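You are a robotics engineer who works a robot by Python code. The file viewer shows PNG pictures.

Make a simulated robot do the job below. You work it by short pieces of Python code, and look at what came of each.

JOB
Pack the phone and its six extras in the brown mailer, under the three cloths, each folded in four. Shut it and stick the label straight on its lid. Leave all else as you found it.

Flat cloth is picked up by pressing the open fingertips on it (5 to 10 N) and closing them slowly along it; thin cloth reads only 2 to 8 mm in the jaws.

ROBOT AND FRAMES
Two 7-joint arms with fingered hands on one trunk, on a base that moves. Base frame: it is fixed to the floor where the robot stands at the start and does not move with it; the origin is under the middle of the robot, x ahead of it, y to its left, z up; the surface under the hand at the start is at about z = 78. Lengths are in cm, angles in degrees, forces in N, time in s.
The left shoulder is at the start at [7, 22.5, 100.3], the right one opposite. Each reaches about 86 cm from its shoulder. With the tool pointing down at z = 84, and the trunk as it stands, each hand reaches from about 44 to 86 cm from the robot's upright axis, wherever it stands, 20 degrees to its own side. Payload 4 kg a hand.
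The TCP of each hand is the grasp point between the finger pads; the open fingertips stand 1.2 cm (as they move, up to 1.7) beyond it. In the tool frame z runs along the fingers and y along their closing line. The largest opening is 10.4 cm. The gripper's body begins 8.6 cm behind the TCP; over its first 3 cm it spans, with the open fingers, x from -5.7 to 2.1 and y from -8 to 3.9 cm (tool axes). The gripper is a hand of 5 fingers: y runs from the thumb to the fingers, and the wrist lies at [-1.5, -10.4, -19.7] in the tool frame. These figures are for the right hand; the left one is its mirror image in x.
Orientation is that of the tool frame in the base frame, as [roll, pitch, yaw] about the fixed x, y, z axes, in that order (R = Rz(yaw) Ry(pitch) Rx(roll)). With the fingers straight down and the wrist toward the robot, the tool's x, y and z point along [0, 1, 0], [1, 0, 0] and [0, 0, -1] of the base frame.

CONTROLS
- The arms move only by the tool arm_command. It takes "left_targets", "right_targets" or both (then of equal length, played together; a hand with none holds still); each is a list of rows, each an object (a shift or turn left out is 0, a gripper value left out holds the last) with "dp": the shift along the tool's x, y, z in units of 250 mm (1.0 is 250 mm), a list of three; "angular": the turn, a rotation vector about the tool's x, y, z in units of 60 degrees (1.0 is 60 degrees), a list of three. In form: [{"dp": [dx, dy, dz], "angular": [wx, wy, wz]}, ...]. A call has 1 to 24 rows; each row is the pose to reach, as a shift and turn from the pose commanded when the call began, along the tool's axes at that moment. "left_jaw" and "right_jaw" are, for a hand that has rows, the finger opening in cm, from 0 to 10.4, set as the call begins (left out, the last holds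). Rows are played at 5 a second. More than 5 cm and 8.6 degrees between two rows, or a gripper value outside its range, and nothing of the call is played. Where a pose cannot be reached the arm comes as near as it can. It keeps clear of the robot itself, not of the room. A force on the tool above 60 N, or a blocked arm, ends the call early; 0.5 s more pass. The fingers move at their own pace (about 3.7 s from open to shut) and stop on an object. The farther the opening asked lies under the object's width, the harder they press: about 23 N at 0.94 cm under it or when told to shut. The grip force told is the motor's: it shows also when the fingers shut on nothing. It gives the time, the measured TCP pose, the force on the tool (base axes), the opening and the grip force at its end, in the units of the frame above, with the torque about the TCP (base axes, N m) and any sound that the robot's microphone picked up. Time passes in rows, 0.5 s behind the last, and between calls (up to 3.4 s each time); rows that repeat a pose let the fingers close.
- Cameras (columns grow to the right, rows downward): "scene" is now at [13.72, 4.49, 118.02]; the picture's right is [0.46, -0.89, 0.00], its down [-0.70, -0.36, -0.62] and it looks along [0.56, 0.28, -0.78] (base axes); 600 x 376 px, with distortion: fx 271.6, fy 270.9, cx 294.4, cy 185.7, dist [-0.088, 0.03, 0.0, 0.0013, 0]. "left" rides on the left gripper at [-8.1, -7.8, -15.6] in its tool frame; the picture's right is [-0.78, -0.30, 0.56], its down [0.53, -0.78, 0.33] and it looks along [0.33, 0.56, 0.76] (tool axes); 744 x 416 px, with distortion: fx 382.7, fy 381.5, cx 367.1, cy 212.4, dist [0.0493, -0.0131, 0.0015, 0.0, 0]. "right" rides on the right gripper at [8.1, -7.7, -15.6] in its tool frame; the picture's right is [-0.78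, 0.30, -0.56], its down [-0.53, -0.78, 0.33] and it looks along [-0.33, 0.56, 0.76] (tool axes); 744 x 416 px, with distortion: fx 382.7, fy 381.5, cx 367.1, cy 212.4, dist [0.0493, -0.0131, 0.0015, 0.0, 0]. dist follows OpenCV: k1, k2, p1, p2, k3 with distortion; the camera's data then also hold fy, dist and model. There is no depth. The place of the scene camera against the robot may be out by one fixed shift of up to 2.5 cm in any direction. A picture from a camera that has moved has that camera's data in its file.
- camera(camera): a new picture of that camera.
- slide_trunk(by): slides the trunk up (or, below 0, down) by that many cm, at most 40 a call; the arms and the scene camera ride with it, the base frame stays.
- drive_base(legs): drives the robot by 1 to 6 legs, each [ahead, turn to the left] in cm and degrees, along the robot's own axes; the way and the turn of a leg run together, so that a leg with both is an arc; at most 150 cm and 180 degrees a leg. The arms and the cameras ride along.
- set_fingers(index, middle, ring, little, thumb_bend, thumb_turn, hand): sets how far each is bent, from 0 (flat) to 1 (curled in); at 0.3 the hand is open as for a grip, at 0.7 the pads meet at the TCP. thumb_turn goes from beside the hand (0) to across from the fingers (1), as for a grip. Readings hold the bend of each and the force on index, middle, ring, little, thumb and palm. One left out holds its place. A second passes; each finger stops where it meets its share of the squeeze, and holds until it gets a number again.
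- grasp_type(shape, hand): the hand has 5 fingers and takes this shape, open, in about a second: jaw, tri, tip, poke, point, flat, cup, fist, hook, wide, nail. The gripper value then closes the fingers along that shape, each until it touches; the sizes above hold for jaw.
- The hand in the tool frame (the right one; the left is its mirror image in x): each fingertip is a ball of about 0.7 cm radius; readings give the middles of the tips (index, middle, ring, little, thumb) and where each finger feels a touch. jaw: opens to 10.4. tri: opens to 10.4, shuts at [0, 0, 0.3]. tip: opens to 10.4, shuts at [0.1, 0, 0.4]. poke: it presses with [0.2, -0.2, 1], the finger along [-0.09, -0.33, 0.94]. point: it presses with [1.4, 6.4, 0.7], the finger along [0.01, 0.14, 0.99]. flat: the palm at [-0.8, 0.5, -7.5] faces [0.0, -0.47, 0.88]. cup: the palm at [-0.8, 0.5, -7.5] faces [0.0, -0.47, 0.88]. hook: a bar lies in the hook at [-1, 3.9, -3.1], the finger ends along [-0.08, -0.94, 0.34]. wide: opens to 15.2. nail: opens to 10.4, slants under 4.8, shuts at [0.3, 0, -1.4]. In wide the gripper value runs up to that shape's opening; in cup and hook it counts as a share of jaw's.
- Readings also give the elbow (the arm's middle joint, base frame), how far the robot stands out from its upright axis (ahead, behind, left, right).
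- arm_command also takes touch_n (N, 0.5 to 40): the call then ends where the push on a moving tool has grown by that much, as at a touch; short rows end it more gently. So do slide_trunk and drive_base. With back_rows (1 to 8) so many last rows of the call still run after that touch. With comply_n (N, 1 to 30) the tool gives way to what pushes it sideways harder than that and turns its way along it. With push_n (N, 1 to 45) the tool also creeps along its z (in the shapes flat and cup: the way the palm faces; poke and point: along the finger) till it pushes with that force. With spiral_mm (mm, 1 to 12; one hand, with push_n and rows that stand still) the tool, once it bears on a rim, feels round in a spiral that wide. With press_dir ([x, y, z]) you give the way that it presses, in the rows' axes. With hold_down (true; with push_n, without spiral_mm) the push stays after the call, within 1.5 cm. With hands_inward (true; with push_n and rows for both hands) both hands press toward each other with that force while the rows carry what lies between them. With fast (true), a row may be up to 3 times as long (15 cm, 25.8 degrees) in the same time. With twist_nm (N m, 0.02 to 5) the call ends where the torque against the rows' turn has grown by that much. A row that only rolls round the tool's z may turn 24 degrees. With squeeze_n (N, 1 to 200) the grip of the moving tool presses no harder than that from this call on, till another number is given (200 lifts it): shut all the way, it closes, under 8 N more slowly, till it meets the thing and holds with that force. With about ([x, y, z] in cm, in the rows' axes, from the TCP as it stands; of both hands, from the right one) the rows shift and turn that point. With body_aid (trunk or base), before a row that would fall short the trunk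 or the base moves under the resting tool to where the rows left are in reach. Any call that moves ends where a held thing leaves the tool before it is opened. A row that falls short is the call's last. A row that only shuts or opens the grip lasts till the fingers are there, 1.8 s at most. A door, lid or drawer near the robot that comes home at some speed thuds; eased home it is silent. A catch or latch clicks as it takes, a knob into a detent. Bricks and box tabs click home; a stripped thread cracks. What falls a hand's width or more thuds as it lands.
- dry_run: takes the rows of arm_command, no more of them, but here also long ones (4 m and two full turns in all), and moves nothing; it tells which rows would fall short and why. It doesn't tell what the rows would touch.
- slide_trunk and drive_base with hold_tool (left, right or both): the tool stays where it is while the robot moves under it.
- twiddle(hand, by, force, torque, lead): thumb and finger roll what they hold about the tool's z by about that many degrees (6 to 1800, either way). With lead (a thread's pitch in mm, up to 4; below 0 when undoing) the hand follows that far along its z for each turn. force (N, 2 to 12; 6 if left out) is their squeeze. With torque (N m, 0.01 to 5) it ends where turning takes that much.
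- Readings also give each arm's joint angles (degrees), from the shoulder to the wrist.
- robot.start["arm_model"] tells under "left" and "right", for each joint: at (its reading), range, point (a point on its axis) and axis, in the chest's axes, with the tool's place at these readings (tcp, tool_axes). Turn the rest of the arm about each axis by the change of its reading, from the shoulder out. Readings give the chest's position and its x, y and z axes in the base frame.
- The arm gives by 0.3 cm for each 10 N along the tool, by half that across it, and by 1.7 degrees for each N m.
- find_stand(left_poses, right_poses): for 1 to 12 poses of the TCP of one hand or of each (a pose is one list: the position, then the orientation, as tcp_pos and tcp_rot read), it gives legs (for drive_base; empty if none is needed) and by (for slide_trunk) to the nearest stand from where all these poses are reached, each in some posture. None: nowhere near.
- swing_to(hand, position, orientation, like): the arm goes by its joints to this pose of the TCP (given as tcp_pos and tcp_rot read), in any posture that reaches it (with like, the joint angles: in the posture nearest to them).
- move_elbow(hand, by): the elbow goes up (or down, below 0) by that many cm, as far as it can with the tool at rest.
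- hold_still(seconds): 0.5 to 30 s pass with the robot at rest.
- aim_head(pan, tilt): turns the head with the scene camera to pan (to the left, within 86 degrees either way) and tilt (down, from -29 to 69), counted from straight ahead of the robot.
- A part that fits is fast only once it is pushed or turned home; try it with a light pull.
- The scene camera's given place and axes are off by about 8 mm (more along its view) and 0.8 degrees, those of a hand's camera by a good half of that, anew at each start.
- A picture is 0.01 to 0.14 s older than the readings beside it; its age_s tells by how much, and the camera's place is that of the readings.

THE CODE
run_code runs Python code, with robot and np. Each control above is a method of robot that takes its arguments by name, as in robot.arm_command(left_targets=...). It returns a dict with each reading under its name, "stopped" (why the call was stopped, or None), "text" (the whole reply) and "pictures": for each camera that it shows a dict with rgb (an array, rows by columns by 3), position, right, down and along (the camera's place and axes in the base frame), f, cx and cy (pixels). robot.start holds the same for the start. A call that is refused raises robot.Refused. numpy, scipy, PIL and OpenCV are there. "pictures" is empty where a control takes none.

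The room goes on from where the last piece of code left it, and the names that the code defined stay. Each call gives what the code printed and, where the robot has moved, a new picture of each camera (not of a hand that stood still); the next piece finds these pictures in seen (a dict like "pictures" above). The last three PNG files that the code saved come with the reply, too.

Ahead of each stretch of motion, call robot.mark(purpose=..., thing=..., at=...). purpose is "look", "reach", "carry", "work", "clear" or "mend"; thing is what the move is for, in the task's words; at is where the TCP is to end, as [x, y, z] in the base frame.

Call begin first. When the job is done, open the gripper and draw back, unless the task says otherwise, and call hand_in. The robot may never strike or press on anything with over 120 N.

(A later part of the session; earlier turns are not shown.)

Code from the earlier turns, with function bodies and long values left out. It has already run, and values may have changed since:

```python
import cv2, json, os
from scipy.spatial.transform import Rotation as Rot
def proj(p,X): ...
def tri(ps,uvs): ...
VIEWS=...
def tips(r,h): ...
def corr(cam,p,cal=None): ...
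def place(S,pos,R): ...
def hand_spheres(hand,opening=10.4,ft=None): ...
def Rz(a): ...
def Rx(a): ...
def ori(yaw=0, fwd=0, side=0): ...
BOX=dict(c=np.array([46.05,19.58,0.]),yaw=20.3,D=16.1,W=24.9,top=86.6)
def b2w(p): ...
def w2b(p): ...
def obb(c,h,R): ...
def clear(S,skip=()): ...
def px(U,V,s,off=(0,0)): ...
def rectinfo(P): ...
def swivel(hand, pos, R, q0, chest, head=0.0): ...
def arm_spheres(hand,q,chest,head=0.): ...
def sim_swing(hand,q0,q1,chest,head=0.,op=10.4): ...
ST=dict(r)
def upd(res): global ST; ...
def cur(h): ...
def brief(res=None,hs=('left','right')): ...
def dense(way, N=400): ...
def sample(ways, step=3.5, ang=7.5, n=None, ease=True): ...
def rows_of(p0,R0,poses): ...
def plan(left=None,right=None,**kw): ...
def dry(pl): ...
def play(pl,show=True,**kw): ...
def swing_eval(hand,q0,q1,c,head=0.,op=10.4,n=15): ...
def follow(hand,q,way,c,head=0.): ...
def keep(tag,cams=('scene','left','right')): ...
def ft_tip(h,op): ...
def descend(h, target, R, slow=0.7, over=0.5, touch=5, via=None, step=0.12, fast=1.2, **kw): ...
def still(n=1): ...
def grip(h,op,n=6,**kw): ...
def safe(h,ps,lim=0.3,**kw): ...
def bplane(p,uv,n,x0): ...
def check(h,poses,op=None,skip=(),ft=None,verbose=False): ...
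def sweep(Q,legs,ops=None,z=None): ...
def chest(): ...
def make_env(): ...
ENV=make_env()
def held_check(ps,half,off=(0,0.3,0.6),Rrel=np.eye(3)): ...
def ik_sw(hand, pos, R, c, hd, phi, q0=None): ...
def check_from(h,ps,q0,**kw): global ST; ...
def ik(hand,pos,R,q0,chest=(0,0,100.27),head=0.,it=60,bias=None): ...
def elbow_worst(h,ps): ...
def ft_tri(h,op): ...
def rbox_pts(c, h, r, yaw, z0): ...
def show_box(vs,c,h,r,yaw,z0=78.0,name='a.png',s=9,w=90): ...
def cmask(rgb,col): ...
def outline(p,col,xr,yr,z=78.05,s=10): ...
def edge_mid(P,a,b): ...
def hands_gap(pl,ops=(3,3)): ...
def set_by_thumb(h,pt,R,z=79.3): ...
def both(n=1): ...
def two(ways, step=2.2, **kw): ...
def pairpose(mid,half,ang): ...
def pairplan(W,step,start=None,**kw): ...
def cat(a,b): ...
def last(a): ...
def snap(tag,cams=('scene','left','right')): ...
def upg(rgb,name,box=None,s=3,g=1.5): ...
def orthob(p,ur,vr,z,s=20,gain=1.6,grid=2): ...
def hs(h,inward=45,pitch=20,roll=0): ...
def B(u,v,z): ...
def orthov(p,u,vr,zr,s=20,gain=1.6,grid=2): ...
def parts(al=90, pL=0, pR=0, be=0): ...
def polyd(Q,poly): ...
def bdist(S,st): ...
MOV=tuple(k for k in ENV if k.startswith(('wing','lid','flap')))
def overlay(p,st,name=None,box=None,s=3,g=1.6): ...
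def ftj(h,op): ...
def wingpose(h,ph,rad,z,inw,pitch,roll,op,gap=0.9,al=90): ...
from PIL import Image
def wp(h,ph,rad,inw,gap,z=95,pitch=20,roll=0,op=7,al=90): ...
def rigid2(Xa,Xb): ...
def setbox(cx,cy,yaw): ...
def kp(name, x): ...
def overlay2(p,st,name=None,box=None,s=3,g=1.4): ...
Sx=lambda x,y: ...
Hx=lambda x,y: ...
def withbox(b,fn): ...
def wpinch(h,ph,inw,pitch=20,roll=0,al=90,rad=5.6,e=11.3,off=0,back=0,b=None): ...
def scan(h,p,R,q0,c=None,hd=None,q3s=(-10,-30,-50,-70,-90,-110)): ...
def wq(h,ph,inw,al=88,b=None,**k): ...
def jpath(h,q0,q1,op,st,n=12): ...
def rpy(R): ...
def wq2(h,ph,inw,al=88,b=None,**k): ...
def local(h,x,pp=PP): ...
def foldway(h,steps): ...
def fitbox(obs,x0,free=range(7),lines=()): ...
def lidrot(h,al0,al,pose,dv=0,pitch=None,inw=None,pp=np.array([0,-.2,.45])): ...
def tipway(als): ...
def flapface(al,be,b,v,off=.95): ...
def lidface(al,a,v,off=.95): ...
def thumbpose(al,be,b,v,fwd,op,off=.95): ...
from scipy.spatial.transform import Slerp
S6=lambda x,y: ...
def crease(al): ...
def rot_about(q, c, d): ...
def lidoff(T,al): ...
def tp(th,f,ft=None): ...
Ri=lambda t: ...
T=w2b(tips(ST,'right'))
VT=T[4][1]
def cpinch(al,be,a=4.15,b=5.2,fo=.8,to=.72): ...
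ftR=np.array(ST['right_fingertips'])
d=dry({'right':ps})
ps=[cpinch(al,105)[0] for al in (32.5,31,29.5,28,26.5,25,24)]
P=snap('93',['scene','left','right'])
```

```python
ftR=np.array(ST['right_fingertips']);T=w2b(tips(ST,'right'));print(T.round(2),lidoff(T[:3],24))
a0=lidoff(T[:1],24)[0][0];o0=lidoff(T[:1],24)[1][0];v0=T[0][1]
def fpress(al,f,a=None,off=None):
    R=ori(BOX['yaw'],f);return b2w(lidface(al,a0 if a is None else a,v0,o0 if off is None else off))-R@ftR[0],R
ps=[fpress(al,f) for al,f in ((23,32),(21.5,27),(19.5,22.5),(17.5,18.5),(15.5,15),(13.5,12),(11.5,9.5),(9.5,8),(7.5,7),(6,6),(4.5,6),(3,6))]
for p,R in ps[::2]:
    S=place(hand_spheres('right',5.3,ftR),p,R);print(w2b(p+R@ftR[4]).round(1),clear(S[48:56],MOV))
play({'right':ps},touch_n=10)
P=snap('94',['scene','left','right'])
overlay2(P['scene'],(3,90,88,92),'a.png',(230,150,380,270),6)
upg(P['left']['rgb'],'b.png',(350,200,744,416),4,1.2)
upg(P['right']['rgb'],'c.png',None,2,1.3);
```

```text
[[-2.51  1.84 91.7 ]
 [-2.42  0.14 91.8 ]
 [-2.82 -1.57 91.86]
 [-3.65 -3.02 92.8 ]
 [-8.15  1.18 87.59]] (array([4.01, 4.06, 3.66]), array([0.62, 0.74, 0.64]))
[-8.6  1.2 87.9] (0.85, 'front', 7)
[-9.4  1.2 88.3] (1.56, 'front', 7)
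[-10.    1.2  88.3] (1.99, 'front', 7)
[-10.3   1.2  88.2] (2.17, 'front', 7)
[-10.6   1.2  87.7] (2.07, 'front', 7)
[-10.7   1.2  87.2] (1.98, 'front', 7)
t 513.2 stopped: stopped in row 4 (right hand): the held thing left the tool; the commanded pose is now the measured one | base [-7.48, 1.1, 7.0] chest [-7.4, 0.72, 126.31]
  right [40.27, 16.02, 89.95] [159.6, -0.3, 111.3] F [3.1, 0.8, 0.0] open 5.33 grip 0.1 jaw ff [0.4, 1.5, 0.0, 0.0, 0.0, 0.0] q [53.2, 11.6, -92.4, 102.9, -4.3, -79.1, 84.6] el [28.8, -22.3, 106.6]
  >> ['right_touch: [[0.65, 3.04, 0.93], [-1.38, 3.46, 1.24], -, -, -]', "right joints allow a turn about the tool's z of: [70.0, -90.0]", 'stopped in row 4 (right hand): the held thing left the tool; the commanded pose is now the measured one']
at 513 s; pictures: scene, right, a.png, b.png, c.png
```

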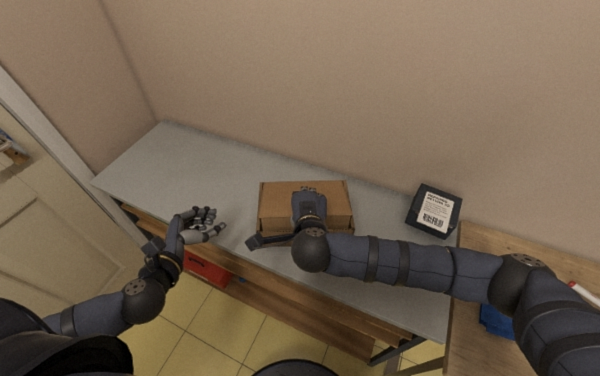

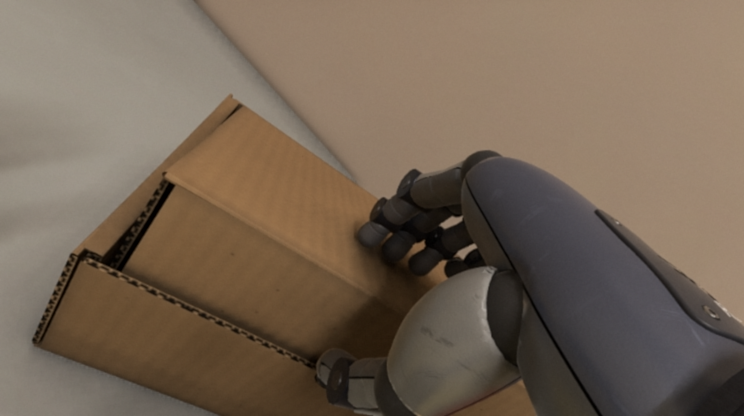

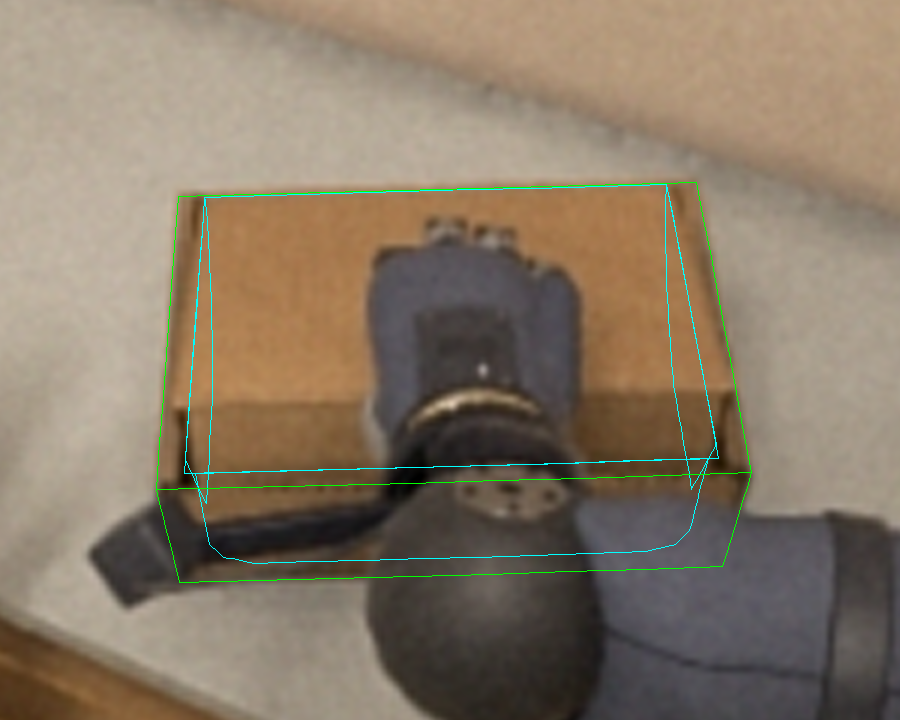

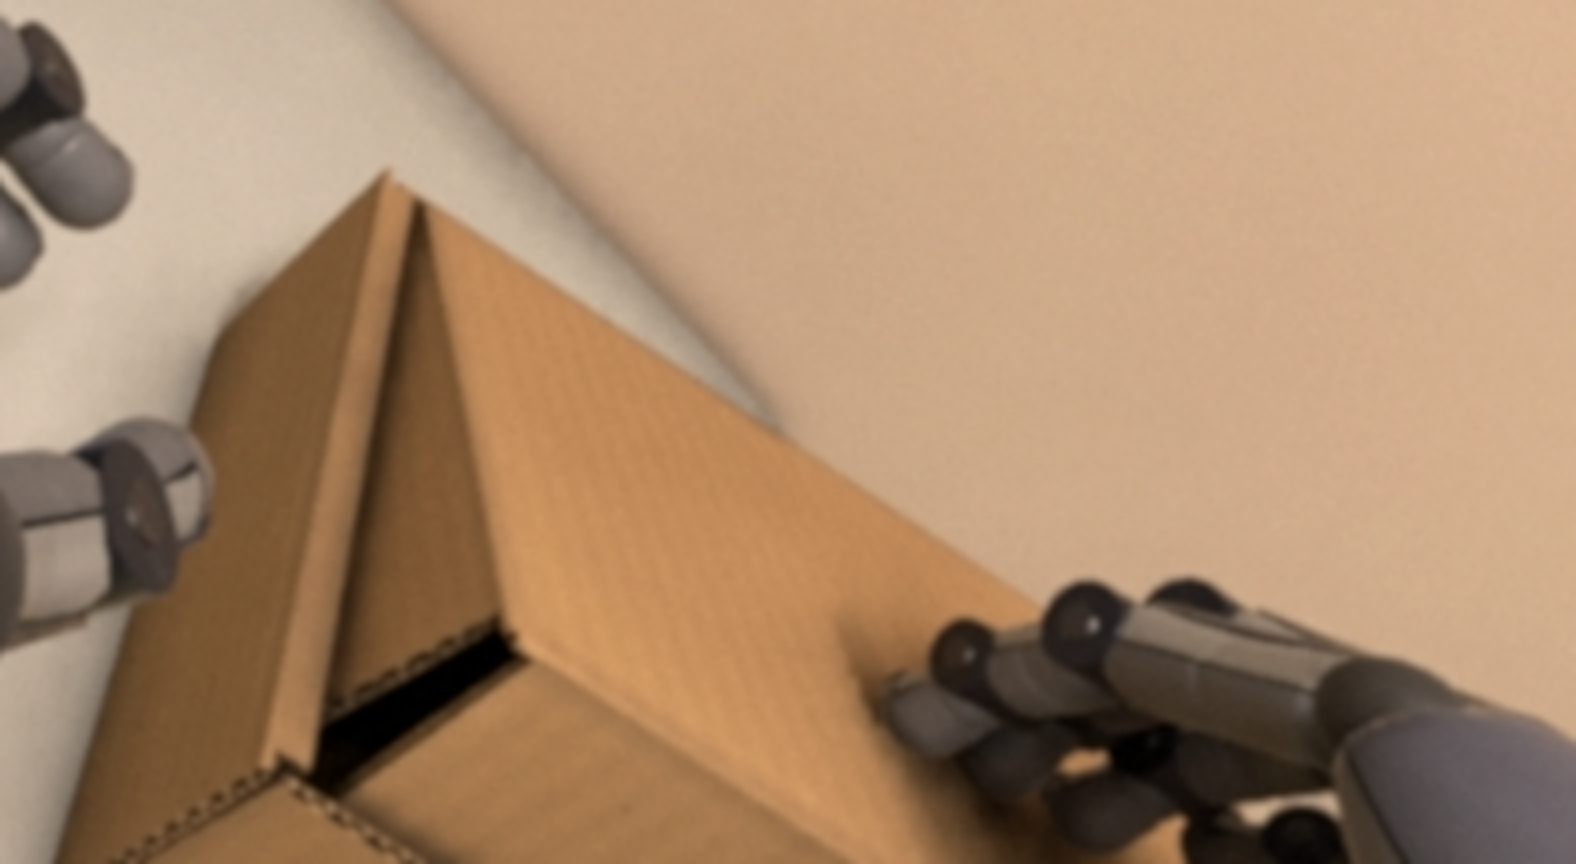

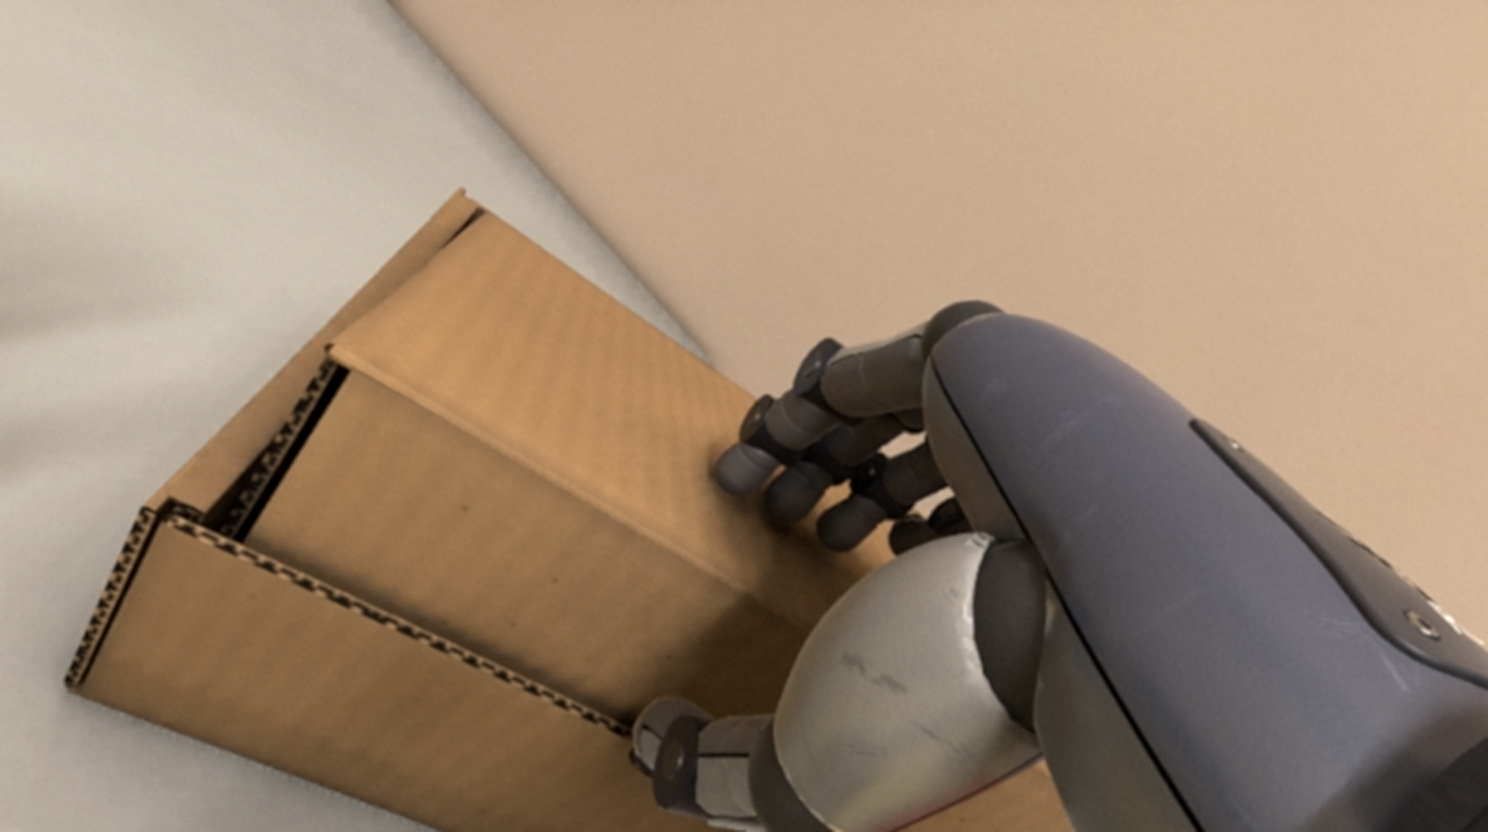

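```python
ps=[fpress(al,f,off=.72) for al,f in ((16.5,17),(14.5,14),(12.5,11.5),(10.5,9.5),(8.5,8),(6.5,7),(5,6),(3.5,6),(2.5,6))]
play({'right':ps},touch_n=11)
P=snap('95',['scene','left','right'])
overlay2(P['scene'],(3,90,88,92),'a.png',(230,150,380,270),6)
upg(P['left']['rgb'],'b.png',(350,200,744,416),4,1.2)
upg(P['right']['rgb'],'c.png',None,2,1.3);
```

```text
t 515.4 stopped: None | base [-7.49, 1.1, 7.0] chest [-7.43, 0.73, 126.32]
  right [39.27, 15.67, 87.6] [173.9, 0.2, 111.6] F [0.0, 1.5, 2.5] open 5.18 grip 0.0 jaw ff [0.0, 2.4, 0.0, 0.1, 0.0, 0.0] q [53.7, 9.9, -88.0, 98.3, 12.3, -79.1, 76.8] el [29.0, -21.3, 106.9]
  >> ['right_touch: [-, [-0.82, 3.12, 1.18], -, -, -]', "right joints allow a turn about the tool's z of: [100.0, -70.0]"]
at 515 s; pictures: scene, right, a.png, b.png, c.png
```

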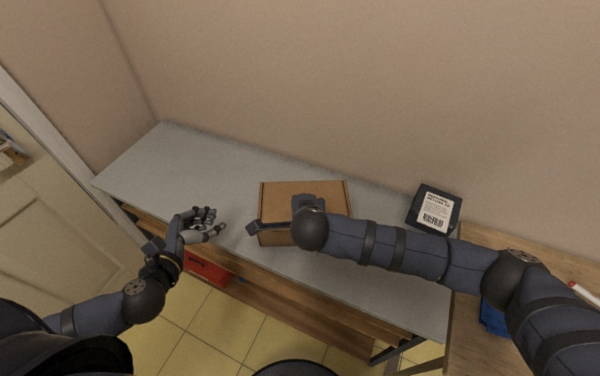

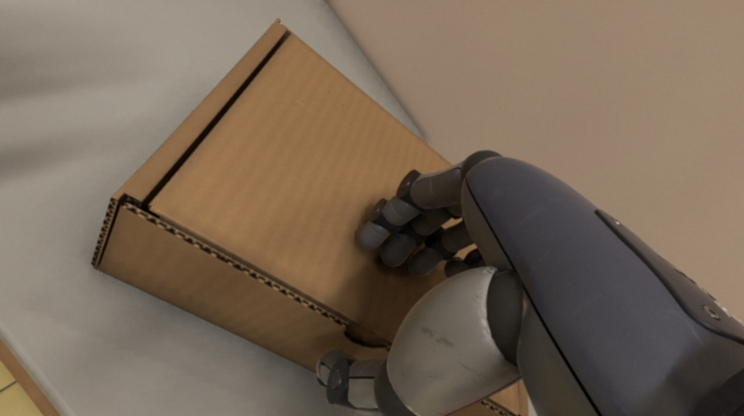

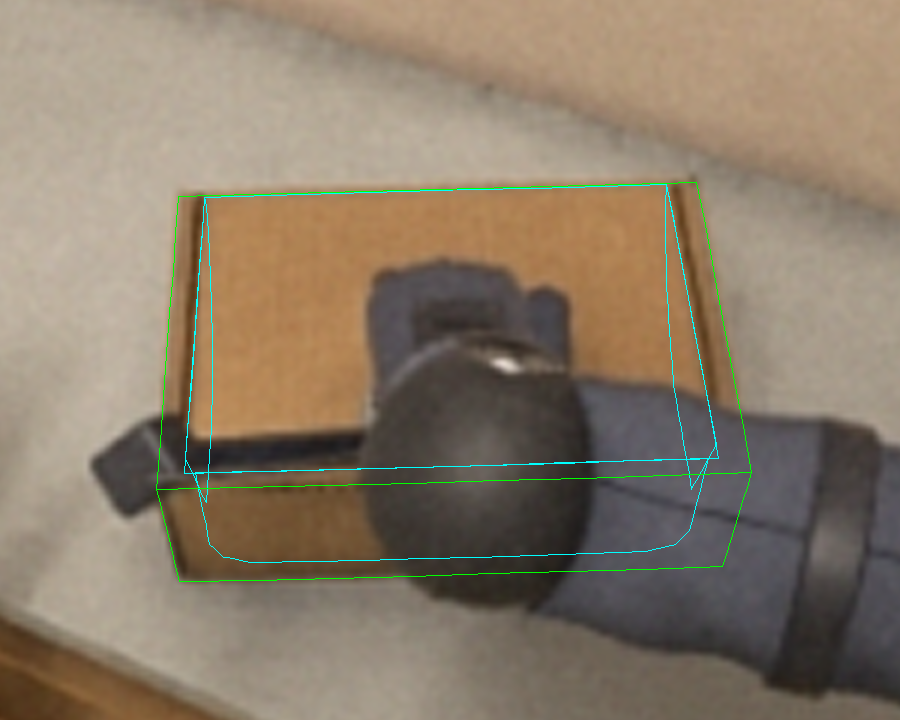

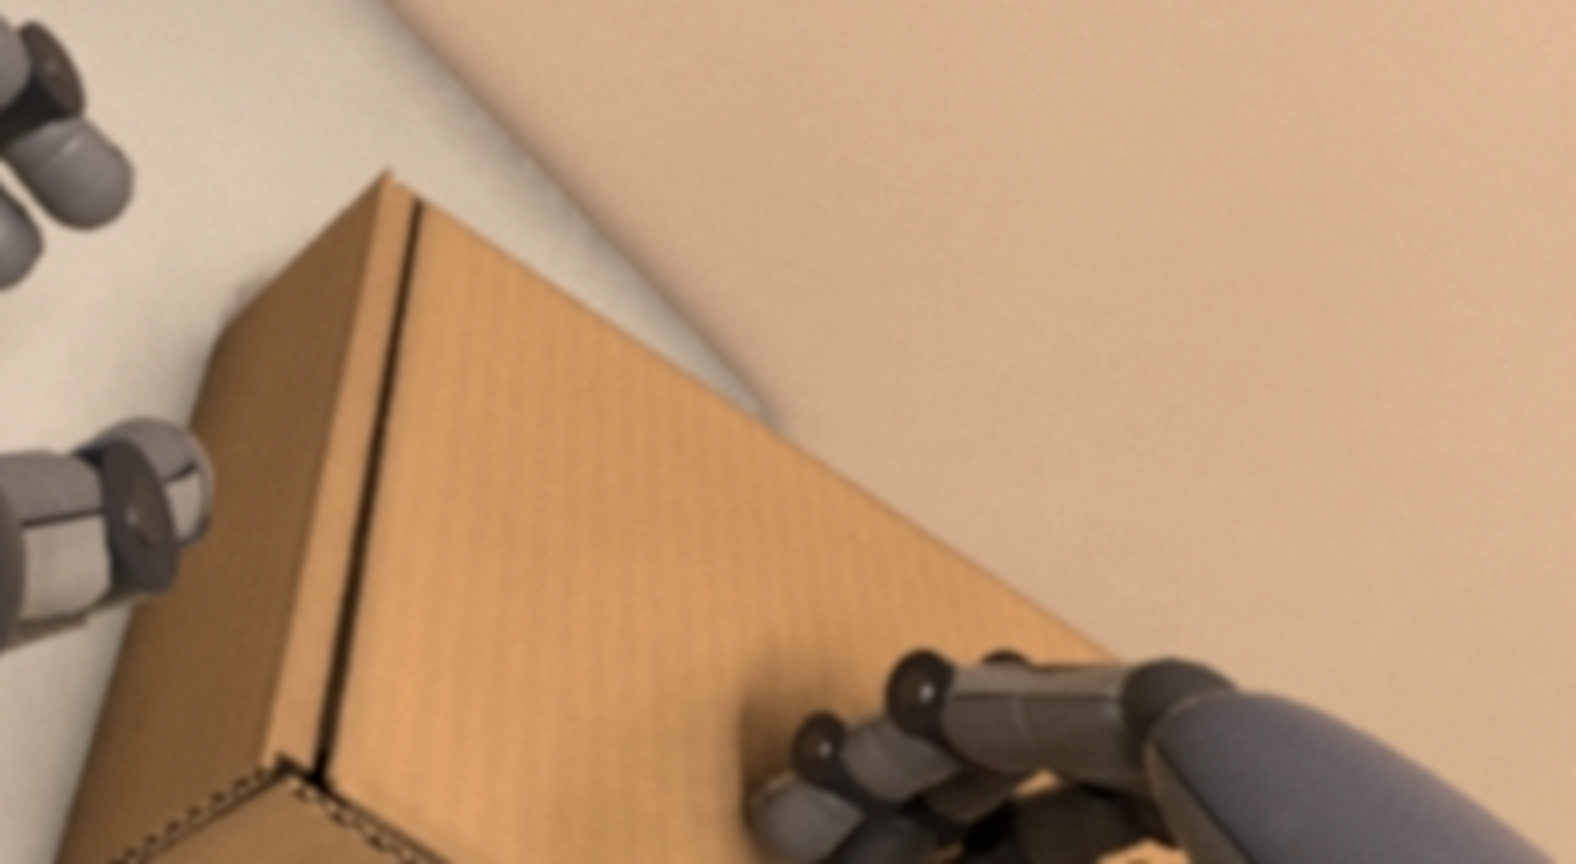

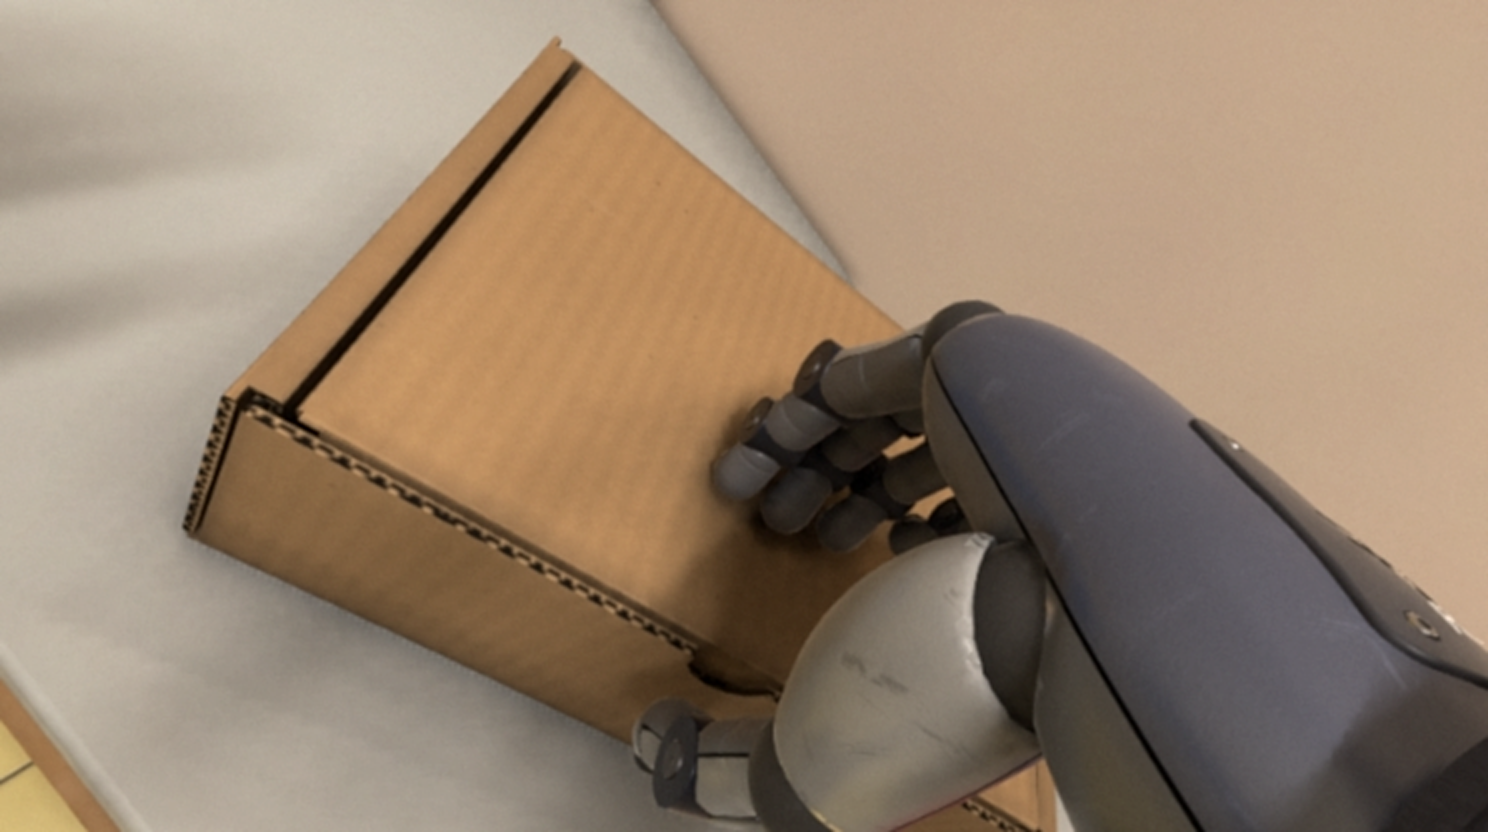

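```python
print(w2b(tips(ST,'right')).round(2))
R=cur('right')[1]
r=upd(robot.arm_command(right_targets=still(8),push_n=9,press_dir=(R.T@[0,0,-1.]).tolist()));brief(r,('right',))
print(w2b(tips(ST,'right')).round(2))
P=snap('96',['scene','left','right'])
upg(P['left']['rgb'],'b.png',(350,200,744,416),4,1.2)
upg(P['right']['rgb'],'c.png',None,2,1.3);
```

```text
[[ -3.73   1.89  87.6 ]
 [ -3.84   0.23  87.51]
 [ -3.72  -1.5   87.95]
 [ -3.62  -2.89  89.16]
 [-10.31   1.41  86.97]]
t 517.2 stopped: None | base [-7.49, 1.1, 7.0] chest [-7.52, 0.67, 126.32]
  right [39.35, 15.55, 87.01] [173.4, 0.2, 111.4] F [-0.7, -1.4, 7.9] open 5.23 grip 0.0 jaw ff [2.9, 5.3, 0.0, 0.0, 0.0, 0.0] q [53.0, 10.0, -88.4, 97.7, 11.0, -78.3, 77.2] el [28.8, -21.4, 106.6]
  >> ['left_mean force: [0.18, -0.68, -0.87]', 'right_mean force: [-0.06, 0.04, 5.13]', 'right_touch: [[1.09, 3.5, 1.18], [-0.79, 3.2, 1.09], -, -, -]', "right joints allow a turn about the tool's z of: [70.0, -70.0]"]
[[ -3.69   1.74  87.04]
 [ -3.71   0.05  87.1 ]
 [ -3.71  -1.65  87.38]
 [ -3.62  -3.04  88.6 ]
 [-10.27   1.28  86.35]]
at 517 s; pictures: scene, right, b.png, c.png
```

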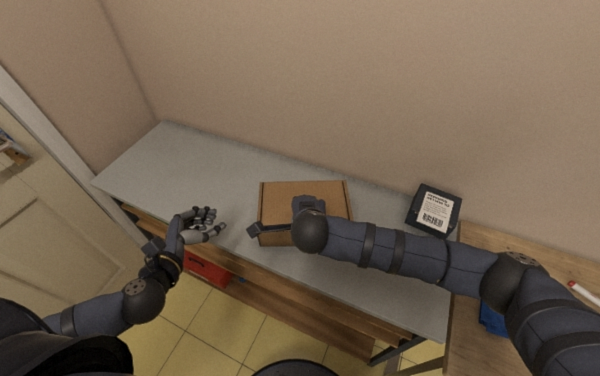

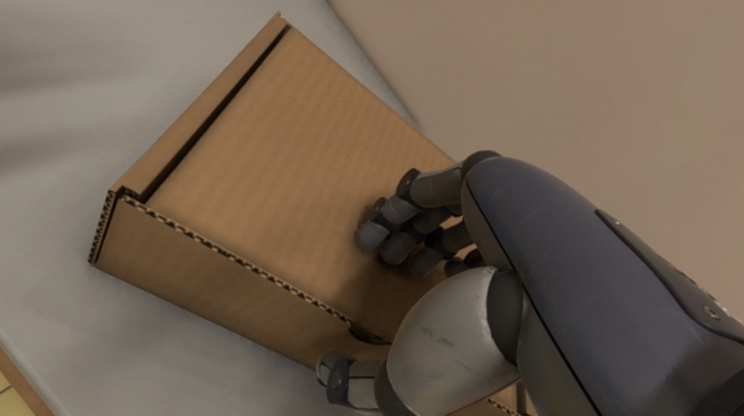

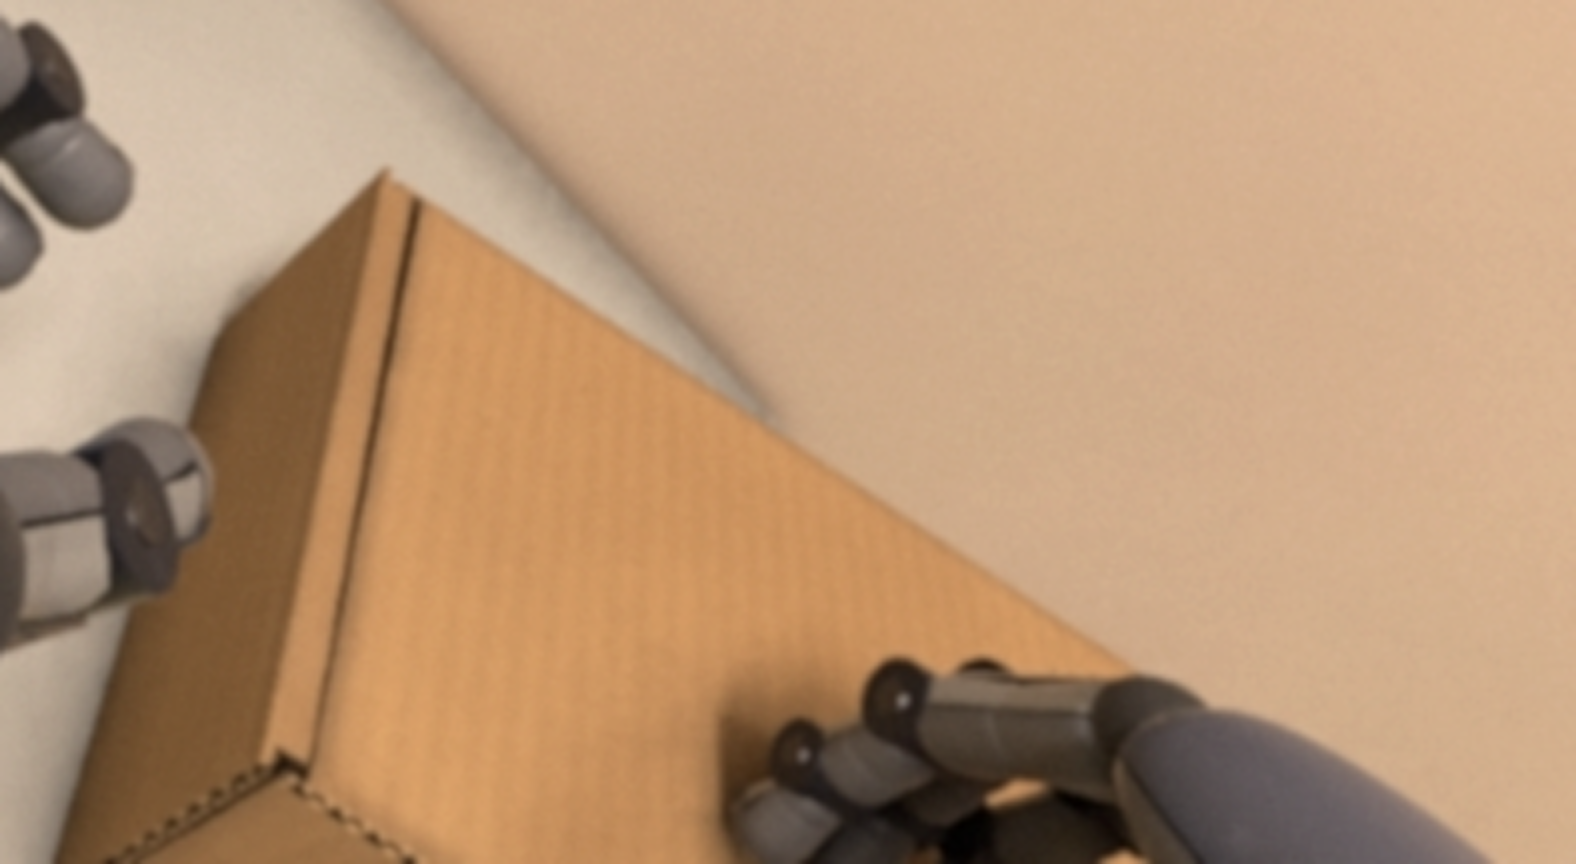

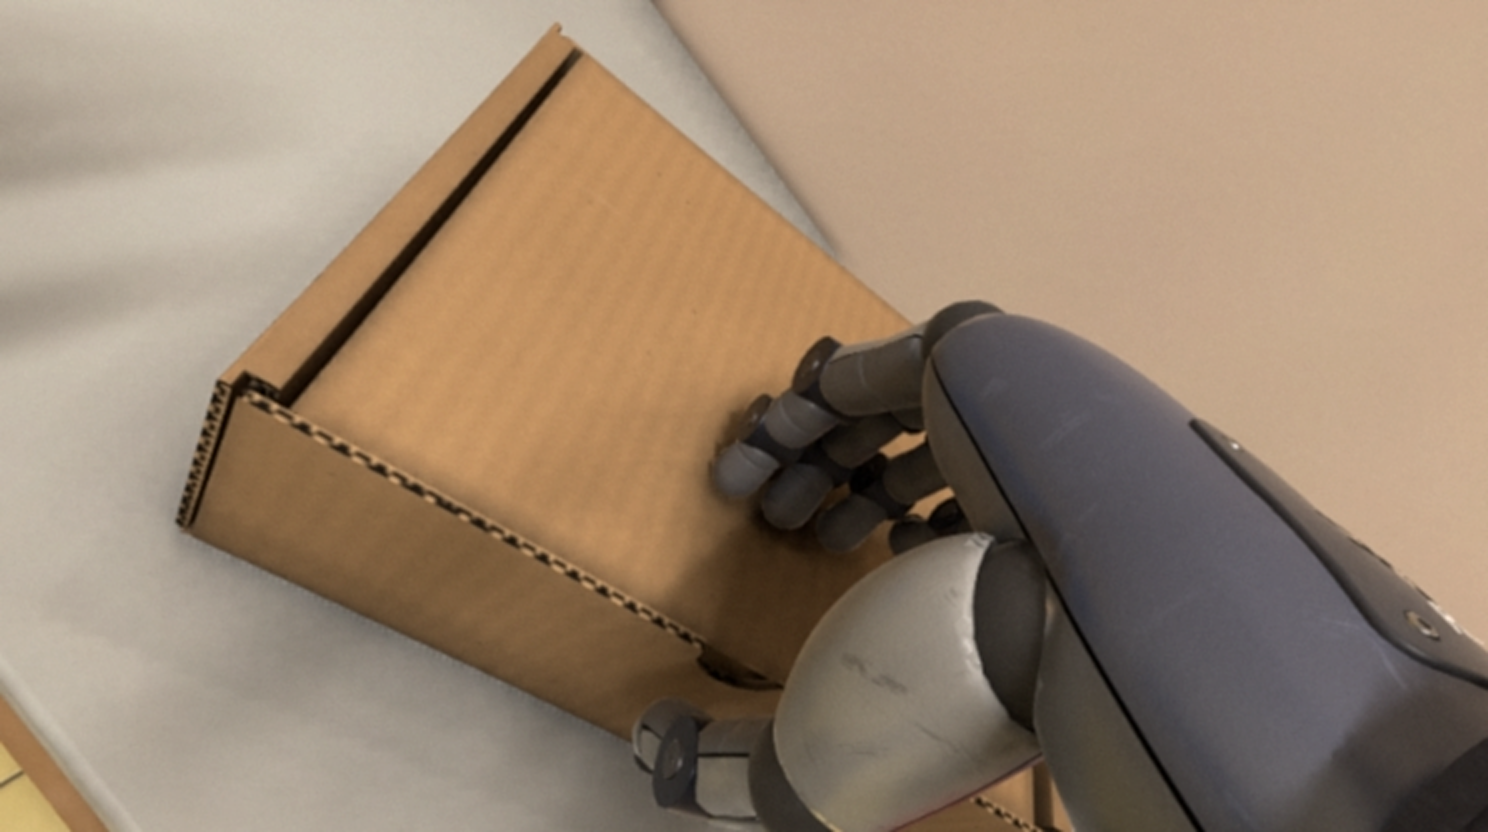

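```python
def tile(items,name,cols=2):
    ims=[]
    for k,ctr,w,s,g in items:
        p=corr(*VIEWS[k]);uv=proj(p,np.array([ctr]))[0];x0=int(np.clip(uv[0]-w,0,p['rgb'].shape[1]-2*w));y0=int(np.clip(uv[1]-w*.75,0,p['rgb'].shape[0]-1.5*w))
        im=cv2.resize(np.clip(p['rgb'][y0:y0+int(1.5*w),x0:x0+2*w].astype(float)*g,0,255).astype(np.uint8),None,fx=s,fy=s,interpolation=cv2.INTER_CUBIC)
        cv2.putText(im,f'{k} {x0},{y0} x{s}',(4,16),cv2.FONT_HERSHEY_SIMPLEX,.6,(0,255,255),1);ims.append(im)
    while len(ims)%cols: ims.append(ims[0]*0)
    Image.fromarray(np.vstack([np.hstack(ims[i:i+cols]) for i in range(0,len(ims),cols)])).save(name)
LC=(56.5,-17.2,85)
for k,v in VIEWS.items():
    p=corr(*v);d=np.array(LC)-p['position']
    if d@p['along']>0:
        uv=proj(p,np.array([LC]))[0]
        if 20<uv[0]<720 and 10<uv[1]<400 and k[0]!='S' and np.linalg.norm(d)<45: print(k,uv.round(),np.round(p['position']),round(np.linalg.norm(d)),end=' | ')
tile([(k,LC,130,3,1.3) for k in ('R87','R86','R63','R65','R66','R67')],'a.png')
```

```text
R0 [424. 369.] [ 46.   8. 116.] 41 | R7 [447. 315.] [ 30.   3. 108.] 41 | R63 [433. 159.] [ 26. -13. 112.] 41 | R64 [449.  86.] [ 32. -11. 100.] 29 | R65 [449.  86.] [ 32. -11. 100.] 29 | R66 [470.  93.] [ 29. -11. 107.] 36 | R67 [444.  84.] [ 27. -12.  94.] 31 | R68 [517. 212.] [ 28. -11. 102.] 34 | R82 [701. 360.] [ 45. -12. 114.] 32 | R85 [686. 136.] [ 40.   7. 112.] 40 | R86 [629. 110.] [ 36.   6. 110.] 39 | R87 [591.  77.] [ 34.   5. 106.] 38 |
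at 517 s; pictures: a.png
```

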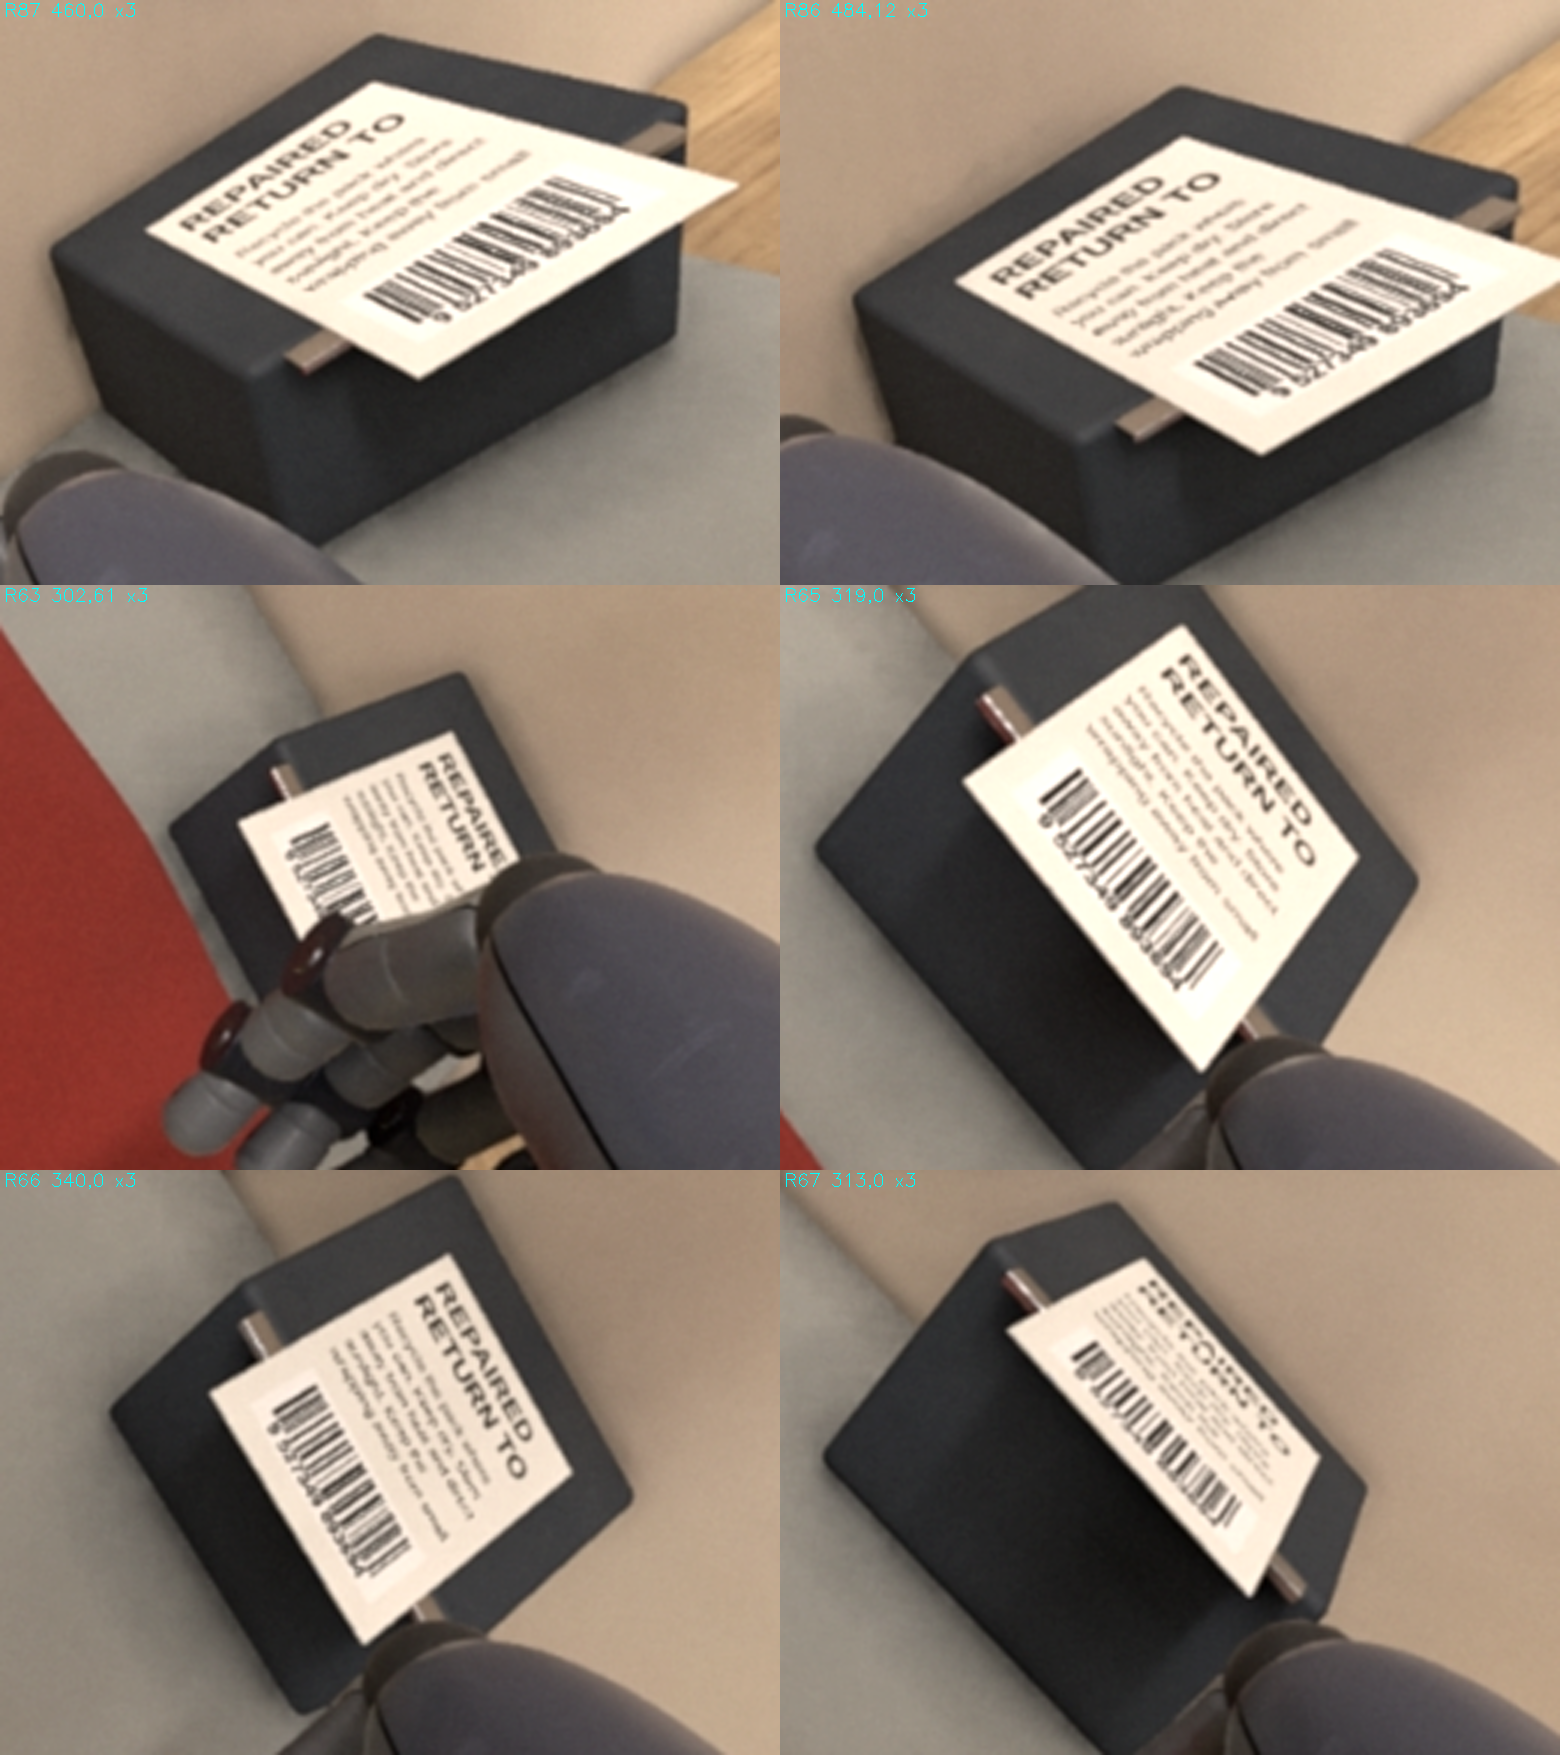

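```python
TI={'R87':(460,0,0,0),'R86':(484,12,780,0),'R63':(302,61,0,585),'R65':(319,0,780,585),'R66':(340,0,0,1170),'R67':(313,0,780,1170)}
def px(k,x,y): t=TI[k];return np.array([t[0]+(x-t[2])/3,t[1]+(y-t[3])/3])-.333
pts={'NL':{'R87':(419,379),'R86':(1261,456),'R63':(238,822),'R65':(963,778),'R66':(209,1393),'R67':(1006,1329)},
'NR':{'R87':(739,184),'R65':(1201,1072),'R66':(363,1645),'R67':(1252,1598)},
'FL':{'R87':(145,229),'R86':(954,281),'R63':(453,732),'R65':(1182,625),'R66':(450,1254),'R67':(1144,1258)},
'FR':{'R87':(375,82),'R86':(1185,137),'R65':(1359,857),'R66':(574,1473),'R67':(1321,1457)},
'barL':{'R87':(301,370),'R86':(1133,438),'R65':(982,700),'R66':(244,1320),'R67':(1006,1277)},
'barR':{'R87':(685,134),'R86':(1521,212),'R67':(1297,1597)},
'botNL':{'R63':(170,830),'R65':(816,848),'R66':(111,1412),'R67':(824,1456)}}
LB={}
for n,o in pts.items():
    X,e=tri([corr(*VIEWS[k]) for k in o],[px(k,*uv) for k,uv in o.items()]);LB[n]=X;print(n,X.round(2),np.round(e,2))
for a,b in (('NL','FL'),('NR','FR'),('NR','NL'),('FR','FL'),('barR','barL')):
    d=LB[b]-LB[a];print(a,b,np.linalg.norm(d).round(2),np.degrees(np.arctan2(d[1],d[0])).round(1))
LY=-11.0;Nn=(LB['NL']+LB['NR'])/2;e=np.array([np.cos(np.radians(LY)),np.sin(np.radians(LY)),0])
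print('bar from near edge',(LB['barL']-Nn)@e,(LB['barR']-Nn)@e,(LB['botNL']-Nn)@e,Nn)
```

```text
NL [ 51.48 -12.42  85.62] [0.05 0.04 0.05 0.06 0.05 0.07]
NR [ 50.2  -19.94  85.6 ] [0.05 0.05 0.06 0.07]
FL [ 62.71 -14.43  85.74] [0.04 0.03 0.07 0.04 0.06 0.07]
FR [ 61.27 -21.87  85.79] [0.05 0.03 0.04 0.11 0.06]
barL [ 54.21 -11.74  85.44] [0.05 0.03 0.01 0.12 0.06]
barR [ 52.33 -21.44  85.5 ] [0.03 0.02 0.01]
botNL [ 55.39 -11.07  78.24] [0.05 0.05 0.02 0.02]
NL FL 11.41 -10.1
NR FR 11.24 -9.9
NR NL 7.63 80.3
FR FL 7.58 79.0
barR barL 9.88 79.0
bar from near edge 2.459487463969465 2.462213990971214 3.489484760816246 [ 50.84 -16.18  85.61]
at 517 s; pictures: none, as the robot has not moved
```

```python
LY=-10.2;eL=Rz(LY)@[1,0,0.];nL=Rz(LY)@[0,1,0.];FW=63
print(ft_tri('right',0.0),ft_tri('right',3))
ENV['disp']=(Nn+eL*(3.35+5.4)+[0,0,82-Nn[2]-.2],np.array([5.4,5.9,3.8]),Rz(LY));ENV['label']=(Nn+eL*1.7+[0,0,0],np.array([1.7,3.8,.05]),Rz(LY))
ENV['bar']=(Nn+eL*3.0+[0,0,-.17],np.array([.55,5,.15]),Rz(LY))
for k in MOV: ENV.pop(k,None)
ENV['lid']=(b2w([0,0,86.2]),np.array([8.,11.4,.2]),Rz(BOX['yaw']))
RLb=ori(LY,FW);thc=Nn+eL*1.45+[0,0,-.72]
gl=thc-RLb@np.array([0,-.78,.3]);print('grasp',gl)
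preL=gl-eL*6.5+[0,0,1.8]
p0,R0=cur('right');sl=Slerp([0,1],Rot.from_matrix([R0,RLb]));Ri=lambda t:sl(t).as_matrix()
way=[(p0+[0,-.5,2.5],R0),(p0+[.8,-8,6],Ri(.2)),(np.array([42.5,-4,93]),Ri(.58)),(preL+[-.5,2.5,2],Ri(.9)),(preL,RLb)]
pl=plan(right=way,step=3.5,ang=7)
check('right',pl['right'][1:],op=5.3,verbose=True);elbow_worst('right',pl['right']);d=dry(pl)
for op,p in ((10.4,preL),(3,gl),(0,gl)):
    S=place(hand_spheres('right',op,ft_tri('right',op)),p,RLb);print(op,clear(S),clear(S,('label',)),clear(S,('label','bar','disp')))
```

```text
[[ 0.7   0.7   0.4 ]
 [-0.9   0.7   0.4 ]
 [-2.41 -0.72 -5.06]
 [-3.65 -0.84 -5.66]
 [ 0.05 -0.7   0.4 ]] [[ 0.7   2.17  0.71]
 [-0.9   2.17  0.71]
 [-2.41 -0.72 -5.06]
 [-3.65 -0.84 -5.66]
 [ 0.05 -2.17  0.71]]
grasp [ 52.35 -16.45  85.72]
0 [39.49 13.23 91.23] (3.86, 'lid', 31, 0) (15.44, 'front', 16, 0) [ 56.  14. -86. 106.  12. -84.  77.] 0.0
1 [39.82 10.13 92.58] (5.3, 'front', 55, 1) (16.86, 'front', 16, 1) [ 55.  18. -88. 112.   6. -87.  80.] 0.0
2 [40.26  6.8  93.01] (5.83, 'front', 55, 2) (17.42, 'front', 16, 2) [ 54.  23. -90. 117.  -2. -89.  83.] 0.0
3 [40.82  3.46 93.01] (5.97, 'front', 55, 3) (17.55, 'front', 16, 3) [ 53.  28. -93. 120. -11. -91.  87.] 0.0
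4 [41.48  0.26 93.01] (6.07, 'front', 55, 4) (17.58, 'sideR', 16, 4) [ 51.  32. -95. 122. -20. -92.  90.] 0.0
5 [42.21 -2.84 93.  ] (7.07, 'front', 55, 5) (17.55, 'front', 16, 5) [ 49.  35. -98. 121. -28. -93.  94.] 0.0
6 [43.07 -5.89 92.77] (8.86, 'front', 55, 6) (17.42, 'table', 16, 6) [  48.   38. -100.  120.  -37.  -94.   99.] 0.0
7 [44.16 -8.86 91.69] (8.94, 'label', 31, 7) (14.9, 'table', 16, 7) [  45.   40. -101.  115.  -45.  -95.  105.] 0.0
8 [ 45.16 -11.71  90.15] (7.08, 'label', 31, 8) (11.51, 'table', 13, 8) [  43.   41. -102.  109.  -51.  -97.  112.] 0.0
9 [ 45.8  -14.42  88.31] (5.27, 'label', 31, 9) (7.34, 'table', 13, 9) [  40.   40. -102.  100.  -57. -100.  119.] 0.0
10 [ 45.96 -15.3   87.52] (4.55, 'label', 31, 10) (5.78, 'table', 13, 10) [  39.   39. -103.   97.  -58. -101.  121.] 0.0
right 11 rows; hand (3.86, 'lid', 31, 0) arm (5.78, 'table', 13, 10) ikerr 0 q [  39.   39. -103.   97.  -58. -101.  121.] elbow [ 21. -38. 105.]
worst elbow (24.93, 'wall', 10, 5, np.float64(34.8))
dry: every row is in reach
right fingertips at the last pose, as now bent (base frame): [[48.0, -14.9, 89.8], [47.6, -16.6, 89.8], [47.1, -18.2, 90.1], [45.9, -19.6, 90.8], [44.8, -14.9, 83.9]]
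10.4 (3.46, 'table', 55) (3.46, 'table', 55) (3.46, 'table', 55)
3 (0.92, 'label', 54) (1.04, 'disp', 23) (3.37, 'table', 0)
0 (-0.28, 'label', 54) (-0.08, 'bar', 23) (3.37, 'table', 0)
at 517 s; pictures: scene
```

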